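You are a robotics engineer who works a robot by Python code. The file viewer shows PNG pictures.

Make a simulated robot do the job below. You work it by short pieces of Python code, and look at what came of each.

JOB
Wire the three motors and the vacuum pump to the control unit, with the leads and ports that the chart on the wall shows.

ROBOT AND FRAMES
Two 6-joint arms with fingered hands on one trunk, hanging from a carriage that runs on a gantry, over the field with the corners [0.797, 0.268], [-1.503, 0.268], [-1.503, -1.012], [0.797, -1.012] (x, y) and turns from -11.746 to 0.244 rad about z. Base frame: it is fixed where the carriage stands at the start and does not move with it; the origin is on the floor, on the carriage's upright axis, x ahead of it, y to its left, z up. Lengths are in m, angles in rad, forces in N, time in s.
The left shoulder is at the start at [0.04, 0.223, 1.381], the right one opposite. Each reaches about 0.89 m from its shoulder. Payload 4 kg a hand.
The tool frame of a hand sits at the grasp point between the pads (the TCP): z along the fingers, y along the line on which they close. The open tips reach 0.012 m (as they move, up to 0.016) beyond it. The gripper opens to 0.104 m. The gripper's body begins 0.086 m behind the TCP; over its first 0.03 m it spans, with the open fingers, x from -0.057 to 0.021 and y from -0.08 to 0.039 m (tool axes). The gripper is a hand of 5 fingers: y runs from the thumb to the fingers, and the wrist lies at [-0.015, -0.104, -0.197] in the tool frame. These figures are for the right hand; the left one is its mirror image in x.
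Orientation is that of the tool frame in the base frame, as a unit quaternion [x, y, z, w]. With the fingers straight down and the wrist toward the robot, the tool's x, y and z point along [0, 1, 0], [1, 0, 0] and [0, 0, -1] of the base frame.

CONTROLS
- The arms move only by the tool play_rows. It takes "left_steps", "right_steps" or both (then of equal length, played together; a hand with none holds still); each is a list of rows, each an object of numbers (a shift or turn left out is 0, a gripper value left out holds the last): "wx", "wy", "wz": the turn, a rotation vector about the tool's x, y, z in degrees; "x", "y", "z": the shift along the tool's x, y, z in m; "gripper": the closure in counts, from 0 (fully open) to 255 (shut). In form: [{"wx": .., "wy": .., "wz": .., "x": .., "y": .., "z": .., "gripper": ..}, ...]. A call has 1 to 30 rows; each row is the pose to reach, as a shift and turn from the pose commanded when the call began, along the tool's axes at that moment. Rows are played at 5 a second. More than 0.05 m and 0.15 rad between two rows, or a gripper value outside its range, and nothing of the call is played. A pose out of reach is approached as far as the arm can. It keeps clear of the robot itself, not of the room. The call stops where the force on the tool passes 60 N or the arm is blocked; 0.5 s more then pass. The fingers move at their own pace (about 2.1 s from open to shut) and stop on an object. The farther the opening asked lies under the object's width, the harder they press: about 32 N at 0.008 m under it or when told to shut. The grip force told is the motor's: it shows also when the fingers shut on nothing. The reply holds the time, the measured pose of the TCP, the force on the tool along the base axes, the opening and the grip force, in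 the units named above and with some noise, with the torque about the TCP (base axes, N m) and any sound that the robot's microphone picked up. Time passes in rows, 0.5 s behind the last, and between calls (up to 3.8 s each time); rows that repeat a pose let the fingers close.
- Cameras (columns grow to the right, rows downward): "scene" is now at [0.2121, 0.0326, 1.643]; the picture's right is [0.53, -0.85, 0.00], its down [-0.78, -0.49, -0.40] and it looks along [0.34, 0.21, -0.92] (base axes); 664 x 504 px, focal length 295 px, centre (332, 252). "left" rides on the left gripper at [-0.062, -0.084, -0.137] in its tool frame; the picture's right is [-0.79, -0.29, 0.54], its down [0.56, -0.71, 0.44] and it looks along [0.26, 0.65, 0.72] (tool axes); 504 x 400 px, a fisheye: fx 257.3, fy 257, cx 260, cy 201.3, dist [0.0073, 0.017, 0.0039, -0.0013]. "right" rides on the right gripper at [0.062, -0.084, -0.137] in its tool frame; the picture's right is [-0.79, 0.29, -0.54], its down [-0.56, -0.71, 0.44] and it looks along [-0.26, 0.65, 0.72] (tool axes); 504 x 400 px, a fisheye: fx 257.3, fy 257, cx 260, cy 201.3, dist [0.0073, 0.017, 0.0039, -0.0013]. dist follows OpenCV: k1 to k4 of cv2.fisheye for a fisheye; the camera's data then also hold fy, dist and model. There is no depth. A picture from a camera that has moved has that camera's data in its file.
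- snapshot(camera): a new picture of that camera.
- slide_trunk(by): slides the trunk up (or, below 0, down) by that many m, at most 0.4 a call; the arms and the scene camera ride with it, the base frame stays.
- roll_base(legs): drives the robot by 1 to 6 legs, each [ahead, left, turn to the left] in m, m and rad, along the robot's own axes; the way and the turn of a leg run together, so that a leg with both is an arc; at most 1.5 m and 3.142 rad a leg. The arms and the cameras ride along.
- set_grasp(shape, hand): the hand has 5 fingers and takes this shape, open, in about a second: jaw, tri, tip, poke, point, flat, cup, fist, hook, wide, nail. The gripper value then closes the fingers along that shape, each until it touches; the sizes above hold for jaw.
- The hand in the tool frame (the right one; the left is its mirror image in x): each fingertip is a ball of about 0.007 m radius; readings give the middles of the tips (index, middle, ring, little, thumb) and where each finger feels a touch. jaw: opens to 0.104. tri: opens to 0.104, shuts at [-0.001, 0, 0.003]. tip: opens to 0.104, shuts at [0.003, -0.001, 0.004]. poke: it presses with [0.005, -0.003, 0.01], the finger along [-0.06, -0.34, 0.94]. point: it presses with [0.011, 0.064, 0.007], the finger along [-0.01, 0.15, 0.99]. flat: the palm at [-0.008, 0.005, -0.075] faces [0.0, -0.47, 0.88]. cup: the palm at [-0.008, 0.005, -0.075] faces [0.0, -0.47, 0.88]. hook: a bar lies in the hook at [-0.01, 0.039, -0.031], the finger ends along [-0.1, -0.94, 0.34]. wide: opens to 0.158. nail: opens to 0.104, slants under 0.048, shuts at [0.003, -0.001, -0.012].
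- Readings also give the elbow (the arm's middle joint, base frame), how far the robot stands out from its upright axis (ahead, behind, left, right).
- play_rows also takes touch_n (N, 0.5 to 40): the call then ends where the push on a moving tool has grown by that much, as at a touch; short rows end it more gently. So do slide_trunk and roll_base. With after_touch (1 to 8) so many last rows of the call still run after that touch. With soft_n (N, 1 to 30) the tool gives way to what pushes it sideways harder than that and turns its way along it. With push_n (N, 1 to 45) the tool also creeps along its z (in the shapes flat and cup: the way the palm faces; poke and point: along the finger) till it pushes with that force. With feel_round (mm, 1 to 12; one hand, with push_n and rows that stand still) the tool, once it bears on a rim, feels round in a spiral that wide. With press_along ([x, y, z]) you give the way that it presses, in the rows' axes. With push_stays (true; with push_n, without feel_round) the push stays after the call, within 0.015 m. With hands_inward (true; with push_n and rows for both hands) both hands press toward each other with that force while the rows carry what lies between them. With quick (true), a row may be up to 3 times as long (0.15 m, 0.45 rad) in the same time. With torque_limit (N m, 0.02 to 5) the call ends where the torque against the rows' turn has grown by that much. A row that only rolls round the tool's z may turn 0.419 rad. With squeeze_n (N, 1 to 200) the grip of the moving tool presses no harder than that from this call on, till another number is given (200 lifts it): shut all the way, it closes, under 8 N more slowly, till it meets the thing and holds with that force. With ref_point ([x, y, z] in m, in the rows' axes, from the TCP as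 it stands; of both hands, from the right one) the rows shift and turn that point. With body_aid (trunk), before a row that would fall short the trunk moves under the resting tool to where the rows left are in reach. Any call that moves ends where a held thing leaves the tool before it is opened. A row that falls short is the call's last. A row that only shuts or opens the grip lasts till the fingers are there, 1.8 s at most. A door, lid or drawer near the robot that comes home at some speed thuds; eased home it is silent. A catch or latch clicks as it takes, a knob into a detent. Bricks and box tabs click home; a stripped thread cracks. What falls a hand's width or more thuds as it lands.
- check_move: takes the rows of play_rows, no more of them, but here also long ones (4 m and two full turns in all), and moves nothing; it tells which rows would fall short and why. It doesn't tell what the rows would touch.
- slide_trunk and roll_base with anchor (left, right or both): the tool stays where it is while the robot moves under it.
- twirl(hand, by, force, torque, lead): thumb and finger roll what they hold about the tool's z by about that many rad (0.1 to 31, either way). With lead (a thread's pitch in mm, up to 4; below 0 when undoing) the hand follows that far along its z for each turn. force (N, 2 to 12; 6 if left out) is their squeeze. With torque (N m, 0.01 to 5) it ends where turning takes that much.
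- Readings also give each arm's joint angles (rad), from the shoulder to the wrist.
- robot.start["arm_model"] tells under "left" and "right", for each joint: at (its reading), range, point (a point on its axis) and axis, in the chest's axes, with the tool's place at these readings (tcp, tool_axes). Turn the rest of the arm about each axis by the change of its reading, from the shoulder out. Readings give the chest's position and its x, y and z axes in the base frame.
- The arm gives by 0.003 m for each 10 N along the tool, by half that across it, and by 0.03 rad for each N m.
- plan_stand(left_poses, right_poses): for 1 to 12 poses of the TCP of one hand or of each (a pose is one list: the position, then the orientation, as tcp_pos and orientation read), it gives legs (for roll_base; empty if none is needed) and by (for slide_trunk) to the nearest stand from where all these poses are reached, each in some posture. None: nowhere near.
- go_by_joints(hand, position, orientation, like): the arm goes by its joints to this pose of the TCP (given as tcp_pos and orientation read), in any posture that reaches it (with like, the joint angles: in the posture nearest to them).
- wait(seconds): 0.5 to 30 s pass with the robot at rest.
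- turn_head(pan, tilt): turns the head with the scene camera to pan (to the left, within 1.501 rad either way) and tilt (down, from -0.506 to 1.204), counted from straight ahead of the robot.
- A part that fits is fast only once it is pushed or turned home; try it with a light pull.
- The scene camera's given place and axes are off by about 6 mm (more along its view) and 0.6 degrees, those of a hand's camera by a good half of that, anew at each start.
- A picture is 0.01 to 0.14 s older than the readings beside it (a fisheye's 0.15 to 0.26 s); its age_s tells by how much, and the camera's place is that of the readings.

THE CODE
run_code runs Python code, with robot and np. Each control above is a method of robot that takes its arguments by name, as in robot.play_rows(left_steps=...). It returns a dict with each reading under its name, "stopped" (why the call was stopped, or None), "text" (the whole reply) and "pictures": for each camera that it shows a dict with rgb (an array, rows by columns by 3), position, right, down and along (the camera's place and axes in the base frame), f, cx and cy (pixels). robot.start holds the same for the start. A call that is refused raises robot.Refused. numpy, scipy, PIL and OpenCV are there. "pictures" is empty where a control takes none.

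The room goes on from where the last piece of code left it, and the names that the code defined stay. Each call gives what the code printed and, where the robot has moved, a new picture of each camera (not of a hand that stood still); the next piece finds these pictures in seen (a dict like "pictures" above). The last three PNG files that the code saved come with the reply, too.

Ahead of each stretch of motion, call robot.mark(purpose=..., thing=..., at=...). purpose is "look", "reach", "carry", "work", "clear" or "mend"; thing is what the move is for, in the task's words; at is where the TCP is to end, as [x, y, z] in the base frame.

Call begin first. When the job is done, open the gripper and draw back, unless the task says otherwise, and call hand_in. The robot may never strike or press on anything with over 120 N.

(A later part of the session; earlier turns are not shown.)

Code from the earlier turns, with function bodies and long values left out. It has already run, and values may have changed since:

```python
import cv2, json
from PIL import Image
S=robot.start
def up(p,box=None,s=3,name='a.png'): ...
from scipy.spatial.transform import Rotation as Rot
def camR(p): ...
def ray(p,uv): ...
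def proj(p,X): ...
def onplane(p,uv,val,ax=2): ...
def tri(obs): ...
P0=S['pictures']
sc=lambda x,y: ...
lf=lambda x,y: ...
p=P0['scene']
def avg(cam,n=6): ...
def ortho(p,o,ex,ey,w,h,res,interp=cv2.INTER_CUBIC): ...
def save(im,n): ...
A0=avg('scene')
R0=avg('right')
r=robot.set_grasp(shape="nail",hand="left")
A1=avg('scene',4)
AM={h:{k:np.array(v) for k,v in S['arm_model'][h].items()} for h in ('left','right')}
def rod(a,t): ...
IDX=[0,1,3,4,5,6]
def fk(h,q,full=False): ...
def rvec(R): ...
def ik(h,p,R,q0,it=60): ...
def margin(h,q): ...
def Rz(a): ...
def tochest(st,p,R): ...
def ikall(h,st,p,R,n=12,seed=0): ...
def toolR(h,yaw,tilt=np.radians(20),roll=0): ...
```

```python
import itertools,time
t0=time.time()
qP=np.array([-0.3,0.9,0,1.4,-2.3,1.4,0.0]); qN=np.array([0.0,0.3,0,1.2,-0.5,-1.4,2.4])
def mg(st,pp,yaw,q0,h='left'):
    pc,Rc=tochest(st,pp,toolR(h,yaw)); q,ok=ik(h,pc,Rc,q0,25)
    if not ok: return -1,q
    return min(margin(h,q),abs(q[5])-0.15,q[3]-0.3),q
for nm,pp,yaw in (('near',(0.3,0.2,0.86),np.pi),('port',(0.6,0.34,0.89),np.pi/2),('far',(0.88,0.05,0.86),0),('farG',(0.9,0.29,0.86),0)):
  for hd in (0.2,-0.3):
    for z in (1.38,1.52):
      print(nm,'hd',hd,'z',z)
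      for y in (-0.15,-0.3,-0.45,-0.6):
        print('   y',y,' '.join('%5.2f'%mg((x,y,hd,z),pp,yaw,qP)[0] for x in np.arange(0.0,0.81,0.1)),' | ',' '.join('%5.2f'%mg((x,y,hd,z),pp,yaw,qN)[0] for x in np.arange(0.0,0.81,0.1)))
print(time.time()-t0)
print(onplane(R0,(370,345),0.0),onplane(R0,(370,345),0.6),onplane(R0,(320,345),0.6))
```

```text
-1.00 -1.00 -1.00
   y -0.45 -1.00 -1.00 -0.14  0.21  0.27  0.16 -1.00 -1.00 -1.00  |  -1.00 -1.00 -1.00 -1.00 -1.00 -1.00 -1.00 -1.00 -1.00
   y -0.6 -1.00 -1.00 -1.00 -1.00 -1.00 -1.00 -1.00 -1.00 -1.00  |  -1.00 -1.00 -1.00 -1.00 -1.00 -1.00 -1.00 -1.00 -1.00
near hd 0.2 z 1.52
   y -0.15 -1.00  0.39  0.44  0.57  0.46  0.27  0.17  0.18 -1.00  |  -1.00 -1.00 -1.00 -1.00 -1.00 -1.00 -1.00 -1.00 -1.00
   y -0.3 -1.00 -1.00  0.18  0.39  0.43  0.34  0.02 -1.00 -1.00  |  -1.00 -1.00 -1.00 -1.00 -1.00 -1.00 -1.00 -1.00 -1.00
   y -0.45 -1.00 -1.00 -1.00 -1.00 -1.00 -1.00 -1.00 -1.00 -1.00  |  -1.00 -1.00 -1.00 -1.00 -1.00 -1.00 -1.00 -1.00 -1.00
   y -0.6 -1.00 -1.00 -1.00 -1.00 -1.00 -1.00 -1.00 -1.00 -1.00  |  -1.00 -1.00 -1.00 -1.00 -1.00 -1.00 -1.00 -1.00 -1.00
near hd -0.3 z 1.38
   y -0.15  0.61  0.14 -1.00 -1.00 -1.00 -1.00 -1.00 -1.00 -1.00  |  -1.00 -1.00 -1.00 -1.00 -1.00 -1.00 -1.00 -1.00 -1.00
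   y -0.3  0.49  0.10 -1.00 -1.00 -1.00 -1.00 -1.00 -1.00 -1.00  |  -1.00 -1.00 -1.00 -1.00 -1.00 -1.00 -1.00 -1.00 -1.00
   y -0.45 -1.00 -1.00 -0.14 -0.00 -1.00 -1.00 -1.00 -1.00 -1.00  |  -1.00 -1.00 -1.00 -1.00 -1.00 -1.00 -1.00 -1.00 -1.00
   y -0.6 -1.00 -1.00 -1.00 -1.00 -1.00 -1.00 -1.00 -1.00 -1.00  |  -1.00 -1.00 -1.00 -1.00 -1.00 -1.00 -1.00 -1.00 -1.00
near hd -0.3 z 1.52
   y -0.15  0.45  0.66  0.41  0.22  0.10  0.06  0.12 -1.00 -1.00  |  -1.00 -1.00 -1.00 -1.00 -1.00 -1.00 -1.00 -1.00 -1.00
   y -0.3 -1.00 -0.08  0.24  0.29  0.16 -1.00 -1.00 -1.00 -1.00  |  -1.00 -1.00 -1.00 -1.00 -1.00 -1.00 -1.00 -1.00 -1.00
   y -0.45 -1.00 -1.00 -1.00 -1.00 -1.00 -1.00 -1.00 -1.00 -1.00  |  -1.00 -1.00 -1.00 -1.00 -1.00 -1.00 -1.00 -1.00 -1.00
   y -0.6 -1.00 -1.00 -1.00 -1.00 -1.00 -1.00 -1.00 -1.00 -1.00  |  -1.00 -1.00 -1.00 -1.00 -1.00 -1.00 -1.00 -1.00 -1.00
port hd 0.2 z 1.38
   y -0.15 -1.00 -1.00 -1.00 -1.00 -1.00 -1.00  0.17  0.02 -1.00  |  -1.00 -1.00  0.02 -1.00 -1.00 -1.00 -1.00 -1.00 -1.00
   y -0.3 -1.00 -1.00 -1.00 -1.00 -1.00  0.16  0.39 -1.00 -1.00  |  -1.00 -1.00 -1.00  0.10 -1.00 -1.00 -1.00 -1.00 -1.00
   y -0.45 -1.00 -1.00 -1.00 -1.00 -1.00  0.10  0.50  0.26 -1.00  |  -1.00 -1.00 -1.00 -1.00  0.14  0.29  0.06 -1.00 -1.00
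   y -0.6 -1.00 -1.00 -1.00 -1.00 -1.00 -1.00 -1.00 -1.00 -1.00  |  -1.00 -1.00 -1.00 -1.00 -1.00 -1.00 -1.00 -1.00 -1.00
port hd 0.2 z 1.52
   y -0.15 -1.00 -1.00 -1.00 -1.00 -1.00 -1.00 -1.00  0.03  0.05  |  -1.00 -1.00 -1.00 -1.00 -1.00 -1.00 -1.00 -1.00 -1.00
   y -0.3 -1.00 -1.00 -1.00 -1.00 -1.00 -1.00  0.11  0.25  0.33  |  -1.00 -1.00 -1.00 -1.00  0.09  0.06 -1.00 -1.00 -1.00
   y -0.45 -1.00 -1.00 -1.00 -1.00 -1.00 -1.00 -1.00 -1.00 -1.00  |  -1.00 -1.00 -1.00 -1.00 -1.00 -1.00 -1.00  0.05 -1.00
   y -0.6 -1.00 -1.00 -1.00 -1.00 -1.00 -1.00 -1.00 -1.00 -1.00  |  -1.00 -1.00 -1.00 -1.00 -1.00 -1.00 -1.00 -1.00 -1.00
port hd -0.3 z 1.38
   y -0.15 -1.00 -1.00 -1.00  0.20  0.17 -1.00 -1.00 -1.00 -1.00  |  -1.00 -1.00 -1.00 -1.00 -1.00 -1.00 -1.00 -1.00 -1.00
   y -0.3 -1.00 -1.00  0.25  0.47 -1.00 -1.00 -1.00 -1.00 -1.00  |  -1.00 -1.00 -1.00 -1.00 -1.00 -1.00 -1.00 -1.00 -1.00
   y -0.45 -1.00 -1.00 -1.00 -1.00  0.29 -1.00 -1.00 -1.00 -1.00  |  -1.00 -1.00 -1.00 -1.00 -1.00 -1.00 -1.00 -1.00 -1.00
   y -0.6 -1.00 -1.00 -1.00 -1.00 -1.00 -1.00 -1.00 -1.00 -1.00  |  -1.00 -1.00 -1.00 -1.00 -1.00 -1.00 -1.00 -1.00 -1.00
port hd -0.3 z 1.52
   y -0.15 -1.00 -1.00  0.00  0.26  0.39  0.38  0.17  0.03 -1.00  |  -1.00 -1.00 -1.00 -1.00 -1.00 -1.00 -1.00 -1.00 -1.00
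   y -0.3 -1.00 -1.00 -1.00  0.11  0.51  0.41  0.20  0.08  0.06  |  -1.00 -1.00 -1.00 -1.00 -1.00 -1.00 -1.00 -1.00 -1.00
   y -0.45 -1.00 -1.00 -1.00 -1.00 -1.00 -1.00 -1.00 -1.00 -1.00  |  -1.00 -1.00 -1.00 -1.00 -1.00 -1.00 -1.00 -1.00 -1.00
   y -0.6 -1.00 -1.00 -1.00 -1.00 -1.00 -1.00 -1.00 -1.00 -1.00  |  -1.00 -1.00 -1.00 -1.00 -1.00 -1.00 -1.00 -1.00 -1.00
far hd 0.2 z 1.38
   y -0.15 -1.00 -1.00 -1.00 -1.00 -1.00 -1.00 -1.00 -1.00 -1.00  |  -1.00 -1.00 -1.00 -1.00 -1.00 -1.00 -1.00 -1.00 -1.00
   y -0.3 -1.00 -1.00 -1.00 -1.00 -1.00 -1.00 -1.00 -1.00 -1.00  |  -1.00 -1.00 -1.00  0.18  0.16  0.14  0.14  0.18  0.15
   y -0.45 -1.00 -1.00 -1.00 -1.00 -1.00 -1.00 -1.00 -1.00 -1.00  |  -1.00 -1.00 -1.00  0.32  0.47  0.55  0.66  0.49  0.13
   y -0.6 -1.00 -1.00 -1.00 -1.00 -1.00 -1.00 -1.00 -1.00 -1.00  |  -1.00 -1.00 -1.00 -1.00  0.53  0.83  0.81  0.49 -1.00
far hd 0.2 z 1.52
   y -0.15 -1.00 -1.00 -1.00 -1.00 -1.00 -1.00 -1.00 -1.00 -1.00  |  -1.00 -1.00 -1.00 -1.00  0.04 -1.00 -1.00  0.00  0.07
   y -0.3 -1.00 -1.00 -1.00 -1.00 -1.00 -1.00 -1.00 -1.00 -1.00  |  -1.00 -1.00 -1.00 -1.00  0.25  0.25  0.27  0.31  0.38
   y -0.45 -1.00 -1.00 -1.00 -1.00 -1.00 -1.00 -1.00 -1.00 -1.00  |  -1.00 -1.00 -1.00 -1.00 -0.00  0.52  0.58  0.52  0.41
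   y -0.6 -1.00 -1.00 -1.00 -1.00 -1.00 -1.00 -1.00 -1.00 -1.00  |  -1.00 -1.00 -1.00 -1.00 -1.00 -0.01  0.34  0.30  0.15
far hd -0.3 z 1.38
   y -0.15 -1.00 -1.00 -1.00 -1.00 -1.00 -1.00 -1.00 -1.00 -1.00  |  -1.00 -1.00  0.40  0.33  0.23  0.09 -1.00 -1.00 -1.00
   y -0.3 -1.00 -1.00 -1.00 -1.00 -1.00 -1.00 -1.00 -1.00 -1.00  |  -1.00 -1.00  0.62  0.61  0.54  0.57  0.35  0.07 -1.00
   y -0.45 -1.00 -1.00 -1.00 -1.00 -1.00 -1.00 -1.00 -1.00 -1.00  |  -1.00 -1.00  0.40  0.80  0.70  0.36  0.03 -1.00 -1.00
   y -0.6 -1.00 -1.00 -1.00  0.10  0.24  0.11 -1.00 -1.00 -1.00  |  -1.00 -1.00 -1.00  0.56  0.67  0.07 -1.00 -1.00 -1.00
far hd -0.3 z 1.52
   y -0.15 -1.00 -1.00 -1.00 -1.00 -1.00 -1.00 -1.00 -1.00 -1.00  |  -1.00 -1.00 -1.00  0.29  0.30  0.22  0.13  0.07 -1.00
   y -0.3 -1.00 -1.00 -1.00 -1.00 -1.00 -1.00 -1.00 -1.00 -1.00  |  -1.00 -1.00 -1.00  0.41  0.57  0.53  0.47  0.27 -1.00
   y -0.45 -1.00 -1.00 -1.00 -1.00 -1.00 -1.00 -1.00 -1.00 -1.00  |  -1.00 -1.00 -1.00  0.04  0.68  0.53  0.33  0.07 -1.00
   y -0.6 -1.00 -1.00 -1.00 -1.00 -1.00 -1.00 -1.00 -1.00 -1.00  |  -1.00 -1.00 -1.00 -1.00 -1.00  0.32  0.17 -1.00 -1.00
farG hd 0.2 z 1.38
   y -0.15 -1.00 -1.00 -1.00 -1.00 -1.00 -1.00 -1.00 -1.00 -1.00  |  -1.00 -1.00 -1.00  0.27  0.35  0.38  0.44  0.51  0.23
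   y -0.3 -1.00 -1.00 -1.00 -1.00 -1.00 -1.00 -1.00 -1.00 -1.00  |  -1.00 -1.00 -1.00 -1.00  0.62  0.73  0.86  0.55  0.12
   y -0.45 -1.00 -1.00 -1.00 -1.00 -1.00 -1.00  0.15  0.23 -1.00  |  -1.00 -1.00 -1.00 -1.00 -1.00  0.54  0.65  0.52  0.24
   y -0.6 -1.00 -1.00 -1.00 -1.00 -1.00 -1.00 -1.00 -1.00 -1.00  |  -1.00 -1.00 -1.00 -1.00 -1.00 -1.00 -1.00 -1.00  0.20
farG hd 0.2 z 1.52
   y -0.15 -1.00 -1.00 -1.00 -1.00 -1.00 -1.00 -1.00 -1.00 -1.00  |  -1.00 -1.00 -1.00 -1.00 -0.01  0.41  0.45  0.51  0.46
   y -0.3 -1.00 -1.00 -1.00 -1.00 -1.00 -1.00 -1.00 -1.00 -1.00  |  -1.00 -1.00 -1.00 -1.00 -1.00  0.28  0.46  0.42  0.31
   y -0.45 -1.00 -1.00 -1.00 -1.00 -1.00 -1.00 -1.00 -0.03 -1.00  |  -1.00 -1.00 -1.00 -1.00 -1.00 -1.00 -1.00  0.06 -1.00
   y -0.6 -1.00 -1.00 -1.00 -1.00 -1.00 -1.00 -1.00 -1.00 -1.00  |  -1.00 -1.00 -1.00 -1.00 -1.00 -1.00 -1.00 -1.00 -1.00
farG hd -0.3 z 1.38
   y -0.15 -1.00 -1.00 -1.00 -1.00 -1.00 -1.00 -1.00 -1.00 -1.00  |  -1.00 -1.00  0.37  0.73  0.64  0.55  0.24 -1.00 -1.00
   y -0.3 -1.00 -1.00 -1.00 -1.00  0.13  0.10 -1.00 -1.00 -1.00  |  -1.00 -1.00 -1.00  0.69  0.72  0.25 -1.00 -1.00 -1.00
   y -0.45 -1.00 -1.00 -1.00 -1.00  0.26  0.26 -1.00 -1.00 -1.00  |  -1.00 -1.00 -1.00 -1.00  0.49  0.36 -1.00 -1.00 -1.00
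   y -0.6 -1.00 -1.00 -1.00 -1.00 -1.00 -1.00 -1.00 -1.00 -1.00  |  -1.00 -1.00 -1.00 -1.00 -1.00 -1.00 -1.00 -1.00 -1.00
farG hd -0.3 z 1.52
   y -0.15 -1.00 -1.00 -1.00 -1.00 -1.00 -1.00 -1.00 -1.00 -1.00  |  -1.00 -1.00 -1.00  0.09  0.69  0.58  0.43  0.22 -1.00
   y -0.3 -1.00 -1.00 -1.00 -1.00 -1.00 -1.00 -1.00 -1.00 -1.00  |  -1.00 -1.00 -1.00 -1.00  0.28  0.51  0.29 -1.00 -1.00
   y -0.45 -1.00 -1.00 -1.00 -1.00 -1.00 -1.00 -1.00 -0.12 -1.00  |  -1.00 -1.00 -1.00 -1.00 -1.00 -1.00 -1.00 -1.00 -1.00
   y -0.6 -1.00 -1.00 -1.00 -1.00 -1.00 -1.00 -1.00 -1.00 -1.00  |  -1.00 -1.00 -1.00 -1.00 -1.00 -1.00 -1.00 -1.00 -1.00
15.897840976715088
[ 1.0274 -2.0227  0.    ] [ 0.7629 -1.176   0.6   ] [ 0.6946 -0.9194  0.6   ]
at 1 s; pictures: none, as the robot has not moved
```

```python
t0=time.time()
def scan(h,pp,yaw,q0,hds,zs=(1.3,1.45),xs=np.arange(0.1,0.81,0.1),ys=(-0.1,-0.2,-0.3,-0.4)):
    out={}
    for hd in hds:
        for z in zs:
            for y in ys:
                for x in xs:
                    out[(round(x,2),y,hd,z)]=mg((x,y,hd,z),pp,yaw,q0,h)
    return out
qRN=np.array([0.2,0.1,0,1.3,-0.5,-1.1,1.2]); qRP=np.array([0.2,0.1,0,1.3,2.5,1.3,-1.2])
def show(o,hds,zs=(1.3,1.45),o2=None):
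    for hd in hds:
        for z in zs:
            print(' hd',hd,'z',z)
            for y in (-0.1,-0.2,-0.3,-0.4):
                f=lambda o:' '.join(('%4.2f'%o[(round(x,2),y,hd,z)][0] if o[(round(x,2),y,hd,z)][0]>0 else '  . ') for x in np.arange(0.1,0.81,0.1))
                print('  ',y,' | '.join(f(a) for a in o2))
hds=(0.8,1.2,1.57)
a=scan('right',(0.6,0.34,0.89),np.pi/2,qRN,hds); b=scan('right',(0.3,0.2,0.86),np.pi,qRN,hds); c=scan('right',(0.6,0.34,0.89),np.pi/2,qRP,hds); d=scan('right',(0.9,0.1,0.86),0,qRP,hds)
print('right: port N | near N | port P | far P'); show(None,hds,o2=[a,b,c,d])
print(time.time()-t0)
```

```text
right: port N | near N | port P | far P
 hd 0.8 z 1.3
   -0.1   .    .    .    .    .    .    .    .  |   .    .    .    .    .    .    .    .  | 0.11   .    .    .    .    .    .    .  |   .  0.13 0.00   .    .    .    .    . 
   -0.2   .    .    .    .    .    .    .    .  |   .    .    .    .    .    .    .    .  | 0.07   .    .    .    .    .    .    .  |   .    .    .    .    .    .    .    . 
   -0.3   .    .    .    .    .    .    .    .  |   .    .    .    .    .    .    .    .  |   .    .    .    .    .    .    .    .  |   .    .    .    .    .    .    .    . 
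   -0.4   .    .    .    .    .    .    .    .  |   .    .    .    .    .    .    .    .  |   .    .    .    .    .    .    .    .  |   .    .    .    .    .    .    .    . 
 hd 0.8 z 1.45
   -0.1   .    .    .    .    .    .    .    .  |   .    .    .    .    .    .    .    .  | 0.17   .    .    .    .    .    .    .  |   .    .    .  0.25 0.07   .    .    . 
   -0.2   .    .    .    .    .    .    .    .  |   .    .    .    .    .    .    .    .  |   .    .    .    .    .    .    .    .  |   .    .    .    .    .    .    .    . 
   -0.3   .    .    .    .    .    .    .    .  |   .    .    .    .    .    .    .    .  |   .    .    .    .    .    .    .    .  |   .    .    .    .    .    .    .    . 
   -0.4   .    .    .    .    .    .    .    .  |   .    .    .    .    .    .    .    .  |   .    .    .    .    .    .    .    .  |   .    .    .    .    .    .    .    . 
 hd 1.2 z 1.3
   -0.1 0.30 0.03   .    .    .    .    .    .  |   .    .    .    .    .    .    .    .  |   .  0.27   .    .    .    .    .    .  | 0.05   .    .    .    .    .    .    . 
   -0.2 0.26 0.06   .    .    .    .    .    .  |   .    .    .    .    .    .    .    .  | 0.14 0.26 0.00   .    .    .    .    .  |   .  0.12   .    .    .    .    .    . 
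   -0.3   .  0.03   .    .    .    .    .    .  |   .    .    .    .    .    .    .    .  |   .  0.24 0.06   .    .    .    .    .  |   .    .    .    .    .    .    .    . 
   -0.4   .    .    .    .    .    .    .    .  | 0.02   .    .    .    .    .    .    .  |   .    .    .    .    .    .    .    .  |   .    .    .    .    .    .    .    . 
 hd 1.2 z 1.45
   -0.1 0.34 0.15   .    .    .    .    .    .  | 0.13   .    .    .    .    .    .    .  | 0.11 0.32 0.10   .    .    .    .    .  |   .    .    .  0.05   .    .    .    . 
   -0.2   .  0.16 0.01   .    .    .    .    .  | 0.09   .    .    .    .    .    .    .  | 0.30 0.29 0.10   .    .    .    .    .  |   .    .    .  0.16 0.06 0.02   .    . 
   -0.3   .    .    .    .    .    .    .    .  | 0.09   .    .    .    .    .    .    .  |   .    .    .    .    .    .    .    .  |   .    .    .    .    .    .    .    . 
   -0.4   .    .    .    .    .    .    .    .  |   .    .    .    .    .    .    .    .  |   .    .    .    .    .    .    .    .  |   .    .    .    .    .    .    .    . 
 hd 1.57 z 1.3
   -0.1 0.46 0.42 0.12   .    .    .    .    .  | 0.08   .    .    .    .    .    .    .  |   .    .  0.21   .    .    .    .    .  |   .    .    .    .    .    .    .    . 
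   -0.2 0.55 0.46 0.20   .    .    .    .    .  | 0.30   .    .    .    .    .    .    .  |   .    .  0.29 0.14   .    .    .    .  |   .    .    .    .    .    .    .    . 
   -0.3 0.63 0.45 0.25 0.07   .    .    .    .  | 0.39 0.04   .    .    .    .    .    .  |   .  0.10 0.32 0.22 0.03   .    .    .  |   .    .    .    .    .    .    .    . 
   -0.4   .    .    .    .    .    .    .    .  | 0.40 0.14   .    .    .    .    .    .  |   .    .  0.21   .    .    .    .    .  |   .    .    .    .    .    .    .    . 
 hd 1.57 z 1.45
   -0.1 0.70 0.46 0.22   .    .    .    .    .  | 0.40 0.04   .    .    .    .    .    .  |   .  0.04 0.32 0.16   .    .    .    .  |   .    .    .    .    .    .    .    . 
   -0.2 0.63 0.45 0.26 0.08   .    .    .    .  | 0.40 0.10   .    .    .    .    .    .  |   .  0.11 0.34 0.22 0.02   .    .    .  |   .    .    .    .    .    .    .    . 
   -0.3   .  0.08 0.12   .    .    .    .    .  | 0.40 0.16   .    .    .    .    .    .  |   .  0.25 0.40 0.26   .    .    .    .  |   .    .    .    .    .    .    .  0.08
   -0.4   .    .    .    .    .    .    .    .  | 0.40 0.21 0.05   .    .    .    .    .  |   .    .    .    .    .    .    .    .  |   .    .    .    .    .    .    .    . 
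12.35124659538269
at 1 s; pictures: none, as the robot has not moved
```

```python
t0=time.time()
# margin maps in the chest frame are rotation-dependent only through heading; scan relative offsets
XS=np.arange(-0.8,0.11,0.1); YS=(-0.35,-0.45,-0.55,-0.65,-0.75,-0.85)
qP2=np.array([0.0,1.0,0,1.2,-2.3,1.2,-1.0])
for hd in (-0.3,-0.6,-0.9):
  for z in (1.35,1.5):
    print('hd',hd,'z',z,' dx',XS.round(1),' near | port | far')
    for dy in YS:
        row=[]
        for pp,yaw,q0 in (((0,0,0.86),np.pi,qP),((0,0,0.89),np.pi/2,qP),((0,0,0.86),0,qP2)):
            row.append(' '.join((lambda m:'%2d'%(m*100) if m>0 else ' .')(mg((dx,dy,hd,z),pp,yaw,q0)[0]) for dx in XS))
        print('  ',dy,' | '.join(row))
print(time.time()-t0)
```

```text
hd -0.3 z 1.35  dx [-0.8 -0.7 -0.6 -0.5 -0.4 -0.3 -0.2 -0.1 -0.   0.1]  near | port | far
   -0.35  .  .  . 24 42 49  .  .  .  . |  .  .  .  .  .  .  . 18  .  . |  .  .  .  .  .  .  .  .  .  .
   -0.45  .  .  .  . 31 42  .  .  .  . |  .  .  .  .  . 11  .  .  .  . |  .  .  .  .  .  .  .  .  .  .
   -0.55  .  .  .  .  . 38  .  .  .  . |  .  .  .  .  4 43  .  .  .  . |  .  .  . 15  .  .  .  .  .  .
   -0.65  .  .  .  .  .  .  . 19  .  . |  .  .  .  . 20  .  .  .  .  . |  .  . 11 32  .  .  .  .  .  .
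   -0.75  .  .  .  .  .  .  .  .  .  . |  .  .  .  .  . 35  .  .  .  . |  .  .  . 33 17  .  .  .  .  .
   -0.85  .  .  .  .  .  .  .  .  .  . |  .  .  .  .  .  .  . 12  .  . |  .  .  .  .  .  .  .  .  .  .
hd -0.3 z 1.5  dx [-0.8 -0.7 -0.6 -0.5 -0.4 -0.3 -0.2 -0.1 -0.   0.1]  near | port | far
   -0.35  .  .  .  .  3 56 59 34 15  3 |  .  .  .  .  .  4 12 16  6  . |  .  .  .  .  .  .  .  .  .  .
   -0.45  .  .  .  .  .  8 47 38 20 10 |  .  .  .  .  4 21 32 35 14  . |  .  .  .  .  .  .  .  .  .  .
   -0.55  .  .  .  .  .  .  .  .  4  . |  .  .  .  .  2 35 52 29  8  . |  .  .  .  .  .  .  .  .  .  .
   -0.65  .  .  .  .  .  .  .  .  .  . |  .  .  .  .  . 22 56 32 11  0 |  .  .  .  .  .  .  .  .  .  .
   -0.75  .  .  .  .  .  .  .  .  .  . |  .  .  .  .  .  .  . 11 20  9 |  .  .  .  .  .  .  .  .  .  .
   -0.85  .  .  .  .  .  .  .  .  .  . |  .  .  .  .  .  .  .  .  .  . |  .  .  .  .  .  .  .  .  .  .
hd -0.6 z 1.35  dx [-0.8 -0.7 -0.6 -0.5 -0.4 -0.3 -0.2 -0.1 -0.   0.1]  near | port | far
   -0.35  .  .  . 53  .  .  .  .  .  . |  .  .  .  . 27  .  .  .  .  . |  .  .  9 13  2  .  .  .  .  .
   -0.45  .  .  .  . 16  .  .  .  .  . |  .  . 10 16  .  .  .  .  .  . |  . 11 31  .  .  .  .  .  .  .
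   -0.55  .  .  .  .  .  3  .  .  .  . |  .  .  . 28  .  .  .  .  .  . |  . 26 31  .  .  .  .  .  .  .
   -0.65  .  .  .  .  .  .  .  .  .  . |  .  .  .  .  6  .  .  .  .  . |  .  . 39  .  .  .  .  .  .  .
   -0.75  .  .  .  .  .  .  .  .  .  . |  .  .  .  .  .  .  .  .  .  . |  .  .  .  .  .  .  .  .  .  .
   -0.85  .  .  .  .  .  .  .  .  .  . |  .  .  .  .  .  .  .  .  .  . |  .  .  .  .  .  .  .  .  .  .
hd -0.6 z 1.5  dx [-0.8 -0.7 -0.6 -0.5 -0.4 -0.3 -0.2 -0.1 -0.   0.1]  near | port | far
   -0.35  .  .  .  . 21 50 25 10  0  . |  .  .  . 24 25 34 39 20  5  . |  .  .  .  .  .  .  .  .  .  .
   -0.45  .  .  .  .  .  7 34 17  9  9 |  .  .  .  1 41 49 24  7  .  . |  .  .  .  .  .  .  .  .  .  .
   -0.55  .  .  .  .  .  .  .  .  .  . |  .  .  .  . 28 45 18  1  .  . |  .  .  0  .  .  .  .  .  .  .
   -0.65  .  .  .  .  .  .  .  .  .  . |  .  .  .  .  . 13 26  7  .  . |  .  .  .  .  .  .  .  .  .  .
   -0.75  .  .  .  .  .  .  .  .  .  . |  .  .  .  .  .  .  .  .  .  . |  .  .  .  .  .  .  .  .  .  .
   -0.85  .  .  .  .  .  .  .  .  .  . |  .  .  .  .  .  .  .  .  .  . |  .  .  .  .  .  .  .  .  .  .
hd -0.9 z 1.35  dx [-0.8 -0.7 -0.6 -0.5 -0.4 -0.3 -0.2 -0.1 -0.   0.1]  near | port | far
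   -0.35  .  .  .  .  .  .  .  .  .  . |  .  . 25  .  .  .  .  .  .  . | 26 34  .  .  .  .  .  .  .  .
   -0.45  .  .  .  .  .  .  .  .  .  . |  .  . 21  .  .  .  .  .  .  . |  4  7  .  .  .  .  .  .  .  .
   -0.55  .  .  .  .  .  .  .  .  .  . |  .  .  .  .  .  .  .  .  .  . |  . 25  .  .  .  .  .  .  .  .
   -0.65  .  .  .  .  .  .  .  .  .  . |  .  .  .  .  .  .  .  .  .  . |  .  .  .  .  .  .  .  .  .  .
   -0.75  .  .  .  .  .  .  .  .  .  . |  .  .  .  .  .  .  .  .  .  . |  .  .  .  .  .  .  .  .  .  .
   -0.85  .  .  .  .  .  .  .  .  .  . |  .  .  .  .  .  .  .  .  .  . |  .  .  .  .  .  .  .  .  .  .
hd -0.9 z 1.5  dx [-0.8 -0.7 -0.6 -0.5 -0.4 -0.3 -0.2 -0.1 -0.   0.1]  near | port | far
   -0.35  .  .  .  . 15 22  7  0  .  0 |  .  .  . 44 45 24 11  1  .  . |  .  .  0  .  .  .  .  .  .  3
   -0.45  .  .  .  .  .  .  9 17  .  . |  .  .  .  6 36 12  .  .  .  . |  .  . 13  .  .  .  .  .  .  .
   -0.55  .  .  .  .  .  .  .  .  .  . |  .  .  .  . 14 14  .  .  .  . |  .  .  .  7  .  .  .  .  .  .
   -0.65  .  .  .  .  .  .  .  .  .  . |  .  .  .  .  .  . 13  .  .  . |  .  .  .  .  .  .  .  .  .  .
   -0.75  .  .  .  .  .  .  .  .  .  . |  .  .  .  .  .  .  .  .  .  . |  .  .  .  .  .  .  .  .  .  .
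   -0.85  .  .  .  .  .  .  .  .  .  . |  .  .  .  .  .  .  .  .  .  . |  .  .  .  .  .  .  .  .  .  .
10.962645769119263
at 1 s; pictures: none, as the robot has not moved
```

```python
robot.mark(purpose="look",thing="free room on the right",at=[0.4519,0.3849,1.1085])
r=robot.turn_head(pan=-1.2,tilt=0.85)
B0=avg('scene',2)
print(B0['position'],B0['along'])
up(B0,None,2,'a.png')
```

```text
[ 0.1898 -0.0765  1.6652] [ 0.2392 -0.6149 -0.7514]
at 3 s; pictures: scene, left, a.png
```

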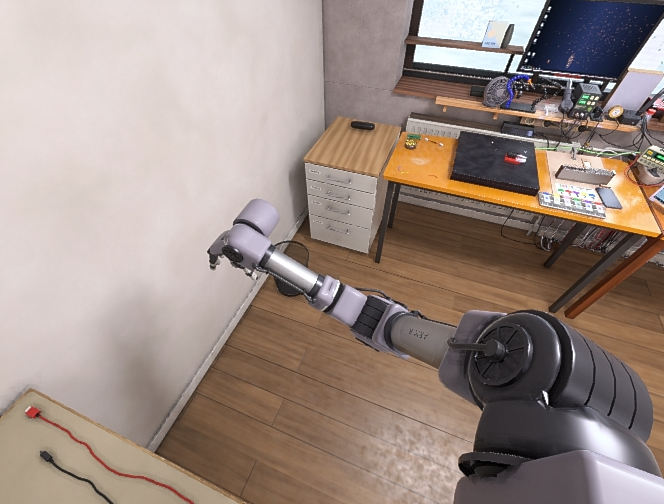

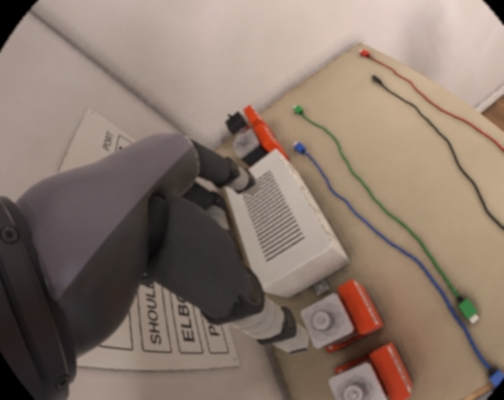

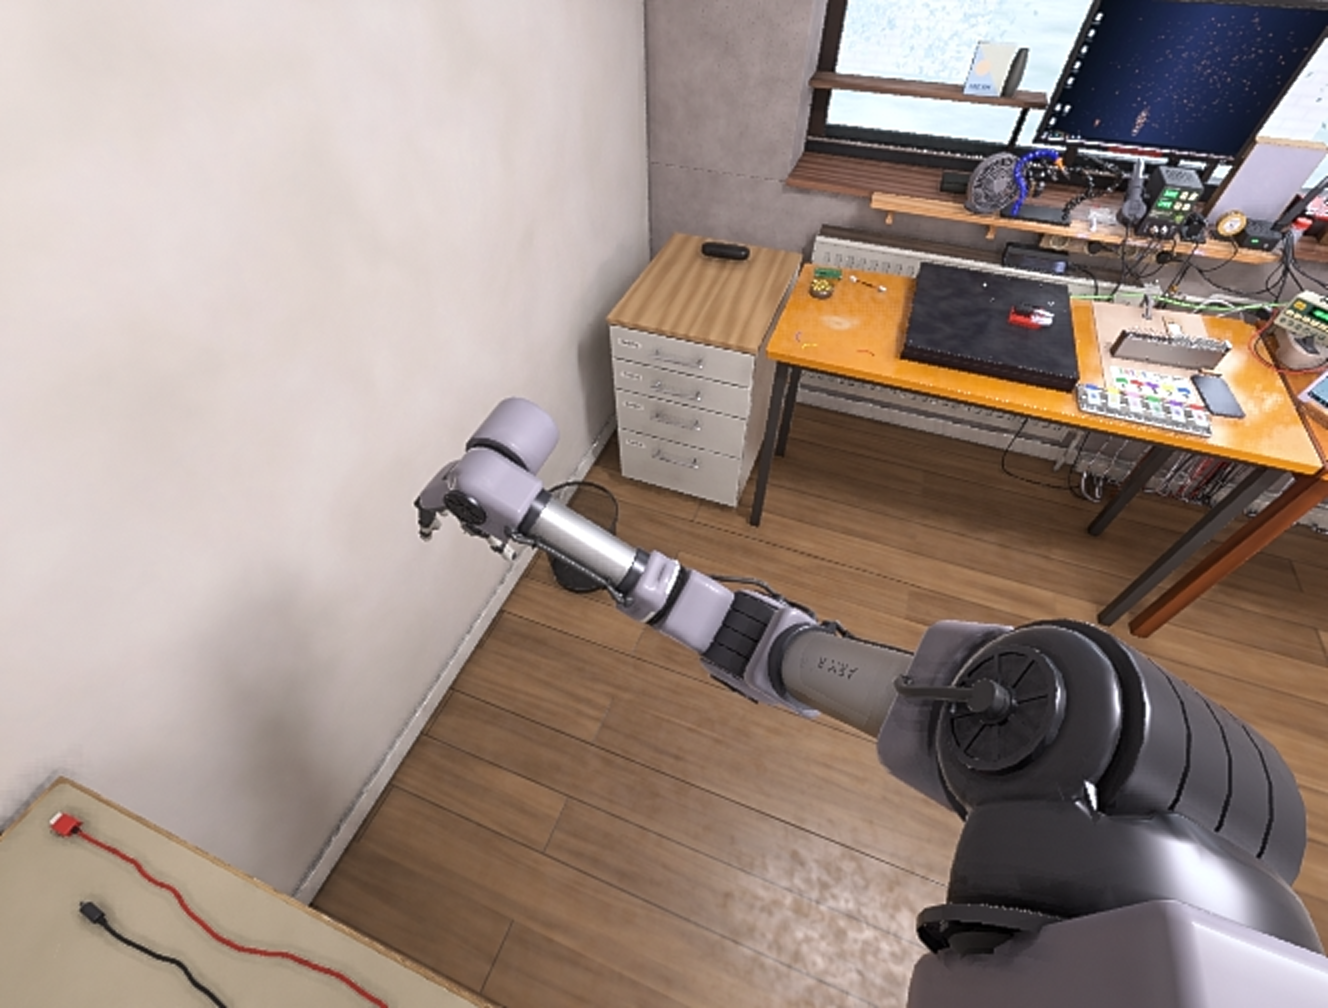

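```python
print('wall foot',onplane(B0,(215,365),0.0),onplane(B0,(160,450),0.0),'cabinet',onplane(B0,(368,252),0.0))
print('table corner',tri([(B0,(30.5,388)),(A0,sc(1272,657))]), 'red far',tri([(B0,(32.5,412)),(A0,sc(1204,692))]),'black far',tri([(B0,(46,456)),(A0,sc(1083,768))]))
def rd():
    global ST
    ST=robot.snapshot(camera='left'); return ST
r=rd(); print(r.keys())
def pose(r,h='left'): return np.array(r[h+'_tcp_pos']),Rot.from_quat(r[h+'_orientation']).as_matrix()
def stance(r):
    ax=np.array(r['chest axes']); c=r['chest position']; return (c[0],c[1],float(np.arctan2(ax[0][1],ax[0][0])),c[2])
def marg2(q,h='left'): return min(margin(h,q),abs(q[5])-0.25,q[3]-0.4)
def pathm(st,poses,q0,h='left'):
    q=q0; ms=[];qs=[]
    for pp,R in poses:
        pc,Rc=tochest(st,pp,R); q,ok=ik(h,pc,Rc,q,25)
        if not ok: return -1,qs
        ms.append(marg2(q,h)); qs.append(q)
    return min(ms),qs
def best(poses,q0,xs,ys,hds,zs,n=5):
    out=[]
    for st in itertools.product(xs,ys,hds,zs):
        m,qs=pathm(st,poses,q0)
        if m>0: out.append((m,st,qs))
    out.sort(key=lambda a:-a[0])
    for m,st,qs in out[:n]: print(round(m,2),np.round(st,2),[q[IDX].round(2).tolist() for q in (qs[0],qs[-1])])
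    return out
t0=time.time()
T=lambda yaw,tilt=20,roll=0: toolR('left',np.radians(yaw),np.radians(tilt),np.radians(roll))
print('near pick + turn')
o=best([((0.235,0.265,0.86),T(180)),((0.235,0.265,0.96),T(180)),((0.27,0.25,0.93),T(135)),((0.3,0.26,0.92),T(90)),((0.3,0.36,0.89),T(90))],qP,np.arange(-0.1,0.31,0.05),np.arange(-0.35,-0.1,0.05),(-0.15,-0.3,-0.45),(1.38,1.44,1.5),8)
print(time.time()-t0)
```

```text
wall foot [ 1.0262 -0.4137  0.    ] [1.0259 0.0153 0.    ] cabinet [ 0.4681 -1.5371  0.    ]
table corner (array([ 1.1767, -0.0042,  0.695 ]), [2.05, 1.46]) red far (array([1.0787, 0.0367, 0.7198]), [1.47, 1.03]) black far (array([0.9549, 0.0997, 0.6995]), [0.72, 0.5])
dict_keys(['stopped', 'text', 'taken', 'pictures'])
near pick + turn
0.2 [-0.05 -0.15 -0.45  1.5 ] [[-0.43, 0.78, 0.7, -1.32, 1.34, 0.93], [-0.27, 0.87, 0.95, -2.37, 1.6, 0.11]]
0.18 [ 0.  -0.2 -0.3  1.5] [[-0.31, 0.78, 0.59, -1.48, 1.44, 0.83], [-0.2, 0.85, 0.95, -2.51, 1.61, -0.0]]
0.16 [ 0.1  -0.25 -0.15  1.5 ] [[-0.32, 0.8, 0.56, -1.56, 1.47, 0.68], [-0.3, 0.87, 1.05, -2.53, 1.54, -0.06]]
0.15 [ 0.05 -0.2  -0.3   1.5 ] [[-0.5, 0.79, 0.73, -1.37, 1.36, 0.82], [-0.39, 0.89, 1.09, -2.4, 1.55, 0.09]]
0.14 [ 0.1  -0.2  -0.15  1.5 ] [[-0.45, 0.78, 0.83, -1.53, 1.39, 0.86], [-0.34, 0.83, 1.21, -2.56, 1.63, 0.05]]
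0.13 [ 0.05 -0.15 -0.3   1.5 ] [[-0.57, 0.76, 0.94, -1.4, 1.27, 0.98], [-0.4, 0.83, 1.23, -2.44, 1.64, 0.19]]
0.13 [ 0.15 -0.25 -0.15  1.5 ] [[-0.49, 0.8, 0.65, -1.46, 1.4, 0.66], [-0.48, 0.91, 1.14, -2.43, 1.47, 0.01]]
0.09 [-0.05 -0.25 -0.3   1.44] [[-0.2, 0.91, 0.49, -1.49, 1.59, 0.81], [-0.09, 0.97, 0.86, -2.48, 1.67, -0.14]]
5.095473051071167
at 3 s; pictures: none, as the robot has not moved
```

```python
t0=time.time()
print('near pick + turn')
o=best([((0.235,0.265,0.86),T(180)),((0.235,0.265,0.96),T(180)),((0.27,0.23,0.93),T(135)),((0.3,0.24,0.92),T(90))],qP,np.arange(-0.2,0.21,0.05),np.arange(-0.25,0.01,0.05),(-0.15,-0.3,-0.45,-0.6),(1.38,1.44,1.5),8)
print('port')
o=best([((0.655,0.26,0.92),T(90)),((0.655,0.36,0.89),T(90))],qP,np.arange(0.15,0.61,0.05),np.arange(-0.35,-0.09,0.05),(-0.15,-0.3,-0.45,-0.6),(1.38,1.44,1.5),8)
print(time.time()-t0)
```

```text
near pick + turn
0.16 [-0.05 -0.15 -0.45  1.5 ] [[-0.43, 0.78, 0.7, -1.32, 1.34, 0.93], [-0.27, 0.78, 1.33, -2.41, 1.85, 0.39]]
0.16 [ 0.1  -0.25 -0.15  1.5 ] [[-0.32, 0.8, 0.56, -1.56, 1.47, 0.68], [-0.39, 0.8, 1.48, -2.55, 1.8, 0.23]]
0.15 [ 0.05 -0.2  -0.3   1.5 ] [[-0.5, 0.79, 0.73, -1.37, 1.36, 0.82], [-0.42, 0.8, 1.49, -2.45, 1.8, 0.37]]
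0.14 [-0.  -0.2 -0.3  1.5] [[-0.31, 0.78, 0.59, -1.48, 1.44, 0.83], [-0.26, 0.76, 1.37, -2.52, 1.87, 0.28]]
0.13 [ 0.15 -0.25 -0.15  1.5 ] [[-0.49, 0.8, 0.65, -1.46, 1.4, 0.66], [-0.56, 0.85, 1.57, -2.48, 1.71, 0.31]]
0.12 [-0.1 -0.1 -0.6  1.5] [[-0.52, 0.77, 0.75, -1.18, 1.26, 0.99], [-0.27, 0.8, 1.26, -2.3, 1.81, 0.48]]
0.12 [-0.15 -0.1  -0.6   1.5 ] [[-0.29, 0.77, 0.52, -1.3, 1.37, 0.96], [-0.1, 0.78, 1.09, -2.4, 1.85, 0.36]]
0.1 [-0.1  -0.05 -0.6   1.5 ] [[-0.54, 0.74, 0.92, -1.24, 1.18, 1.14], [-0.2, 0.71, 1.31, -2.38, 1.9, 0.54]]
port
0.48 [ 0.4  -0.3  -0.3   1.44] [[-0.67, 1.19, 1.38, -2.03, 1.53, 0.28], [-0.5, 1.1, 0.95, -2.15, 1.44, -0.09]]
0.47 [ 0.35 -0.15 -0.6   1.5 ] [[-0.68, 0.95, 1.42, -2.08, 1.53, 0.55], [-0.68, 0.94, 1.08, -2.05, 1.37, 0.24]]
0.45 [ 0.35 -0.3  -0.3   1.38] [[-0.69, 1.39, 1.41, -1.84, 1.56, 0.29], [-0.49, 1.23, 1.01, -2.05, 1.55, -0.08]]
0.45 [ 0.4  -0.2  -0.45  1.5 ] [[-0.66, 0.94, 1.44, -2.18, 1.56, 0.45], [-0.62, 0.95, 1.07, -2.16, 1.38, 0.15]]
0.44 [ 0.4  -0.25 -0.45  1.5 ] [[-0.71, 1.01, 1.32, -2.1, 1.45, 0.35], [-0.59, 0.96, 0.88, -2.13, 1.32, -0.01]]
0.44 [ 0.45 -0.25 -0.3   1.5 ] [[-0.62, 0.95, 1.43, -2.28, 1.57, 0.33], [-0.53, 0.94, 1.02, -2.29, 1.4, 0.02]]
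0.43 [ 0.25 -0.2  -0.6   1.44] [[-0.61, 1.16, 1.23, -1.88, 1.57, 0.36], [-0.51, 1.09, 0.83, -1.98, 1.48, 0.02]]
0.43 [ 0.55 -0.25 -0.15  1.5 ] [[-0.71, 0.92, 1.59, -2.4, 1.57, 0.35], [-0.63, 0.94, 1.21, -2.37, 1.38, 0.07]]
13.379585266113281
at 3 s; pictures: none, as the robot has not moved
```

```python
LAST={}
def keep(r):
    global LAST
    LAST=r
    return r
def brief(r,h='left'):
    print('t',r['clock'],'stop',r['stopped'],'tcp',r[h+'_tcp_pos'],'F',r[h+'_ft_force'],'M',r[h+'_moment'],'w',r[h+'_width'],'ff',r[h+'_finger_force'],'q',r[h+'_joint angles'],'st',np.round(stance(r),3))
def leg_to(st,x,y,hd):
    dth=hd-st[2]; d=Rz(-st[2])@np.array([x-st[0],y-st[1],0])
    if abs(dth)>1e-6:
        a=np.sin(dth)/dth; b=(1-np.cos(dth))/dth
        d=np.linalg.solve(np.array([[a,-b],[b,a]]),d[:2])
    return [float(d[0]),float(d[1]),float(dth)]
robot.mark(purpose="reach",thing="blue lead, near plug",at=[0.235,0.265,0.86])
r=keep(robot.turn_head(pan=0.85,tilt=1.1))
r=keep(robot.roll_base(legs=[leg_to(stance(r),0.03,-0.15,-0.35)])); brief(r)
r=keep(robot.slide_trunk(by=1.5-stance(r)[3])); brief(r)
print(r['text'])
A2=avg('scene',4); L2=avg('left',4)
st=stance(r); q0=np.array(r['left_joint angles'])
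m,qs=pathm(st,[((0.235,0.255,1.03),T(180)),((0.235,0.265,0.86),T(180))],qP); print(m,qs)
for s in np.linspace(0,1,11):
    q=q0+(qs[0]-q0)*s; p_,R_,P_,_=fk('left',q,True); W=lambda v:(Rz(st[2])@v+[st[0],st[1],st[3]]).round(2)
    print(round(s,1),W(p_),W(P_[4]),W(P_[2]))
```

```text
t 7.2 stop None tcp [0.5842, 0.0551, 1.1082] F [0.3, -0.2, -0.3] M [-0.01, 0.03, -0.02] w 0.1039 ff 0.1 q [0.017, 0.892, 0.0, 2.309, 0.684, -1.478, 0.553] st [ 0.028 -0.151 -0.349  1.381]
t 9.2 stop None tcp [0.5842, 0.0536, 1.2262] F [0.4, -0.6, -1.0] M [-0.02, 0.01, 0.03] w 0.1039 ff 0.1 q [0.021, 0.897, 0.0, 2.311, 0.689, -1.48, 0.557] st [ 0.029 -0.152 -0.35   1.497]
clock: 9.2
left_tcp_pos: [0.5842, 0.0536, 1.2262]
left_orientation: [0.819, 0.574, 0.0, 0.0]
left_ft_force: [0.4, -0.6, -1.0]
left_moment: [-0.02, 0.01, 0.03]
left_width: 0.1039
left_finger_force: 0.1
left_shape: nail
left_fingertips: [[-0.0115, 0.0578, 0.0036], [0.0096, -0.0044, -0.0469], [0.0264, -0.0069, -0.0541], [0.0422, -0.0099, -0.0617], [-0.0001, -0.0602, 0.002]]
left_joint angles: [0.021, 0.897, 0.0, 2.311, 0.689, -1.48, 0.557]
left_elbow: [0.2691, 0.2868, 1.2822]
right_tcp_pos: [0.4395, -0.7529, 1.1556]
right_orientation: [0.819, 0.573, 0.0, 0.0]
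right_ft_force: [-0.8, 0.4, -0.2]
right_moment: [0.02, 0.02, -0.03]
right_width: 0.1038
right_finger_force: 0.1
right_shape: jaw
right_fingertips: [[0.0109, 0.0583, 0.0027], [-0.0109, 0.0588, 0.0035], [-0.0314, 0.0585, 0.0006], [-0.0547, 0.0556, -0.0184], [-0.0003, -0.059, 0.0023]]
right_joint angles: [0.447, 0.445, 0.0, 1.621, 0.44, -1.419, 0.021]
right_elbow: [0.0891, -0.5685, 1.2331]
trunk travel left (down, up): [-0.753, 0.047]
robot x, y, heading: [0.0293, -0.1507, -0.351]
stands out: [0.668, 0.094, 0.574, 0.487]
chest position: [0.0292, -0.1517, 1.4971]
chest axes: [[0.9394, -0.3428, 0.0001], [0.3428, 0.9394, 0.0], [-0.0001, 0.0, 1.0]]
head pan, tilt: [0.848, 1.098]
-1 []
Traceback (most recent call last):
  File "code12", line 24, in <module>
    q=q0+(qs[0]-q0)*s; p_,R_,P_,_=fk('left',q,True); W=lambda v:(Rz(st[2])@v+[st[0],st[1],st[3]]).round(2)
          ~~^^^
IndexError: list index out of range
at 9 s; pictures: scene, right, left
```

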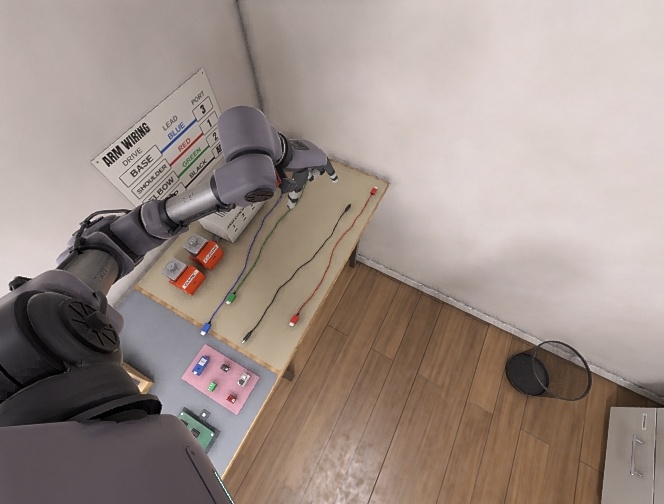

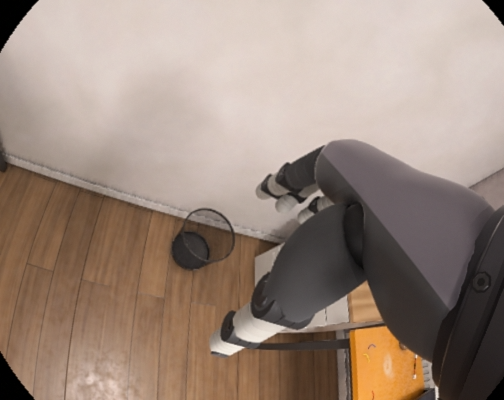

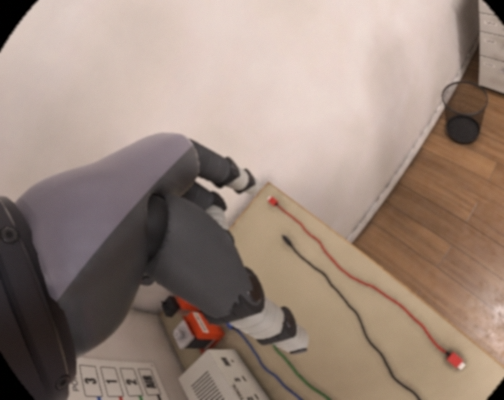

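```python
up(A2,(80,60,400,350),4,'a.png')
up(L2,(150,170,504,400),3.5,'b.png')
for z in (0.86,0.92,0.96,1.0,1.03):
  for y in (0.265,0.2):
    print(z,y,[np.round(q[IDX],2).tolist() for q in ikall('left',st,(0.235,y,z),T(180),16)])
```

```text
0.86 0.265 [[-0.58, 0.77, 0.92, -1.34, 1.27, 0.96], [-0.64, 0.85, 1.37, 1.74, -1.17, -1.75]]
0.86 0.2 [[-0.61, 0.72, 1.12, -1.43, 1.19, 1.15], [-0.66, 0.77, 1.57, 1.58, -1.14, -1.55]]
0.92 0.265 [[-0.83, 0.95, 1.2, -1.13, 1.15, 1.06], [-0.9, 1.12, 1.61, 2.01, -0.96, -1.71]]
0.92 0.2 [[-0.81, 0.9, 1.38, -1.27, 1.08, 1.25], [-0.88, 1.03, 1.8, 1.78, -0.93, -1.46]]
0.96 0.265 [[-1.06, 1.13, 1.38, -0.88, 1.0, 1.03], [-1.14, 1.42, 1.7, 2.41, -0.75, -1.9]]
0.96 0.2 [[-1.0, 1.07, 1.54, -1.07, 0.94, 1.25], [-1.08, 1.34, 1.92, 2.08, -0.66, -1.55]]
1.0 0.265 []
1.0 0.2 []
1.03 0.265 []
1.03 0.2 []
at 9 s; pictures: a.png, b.png
```

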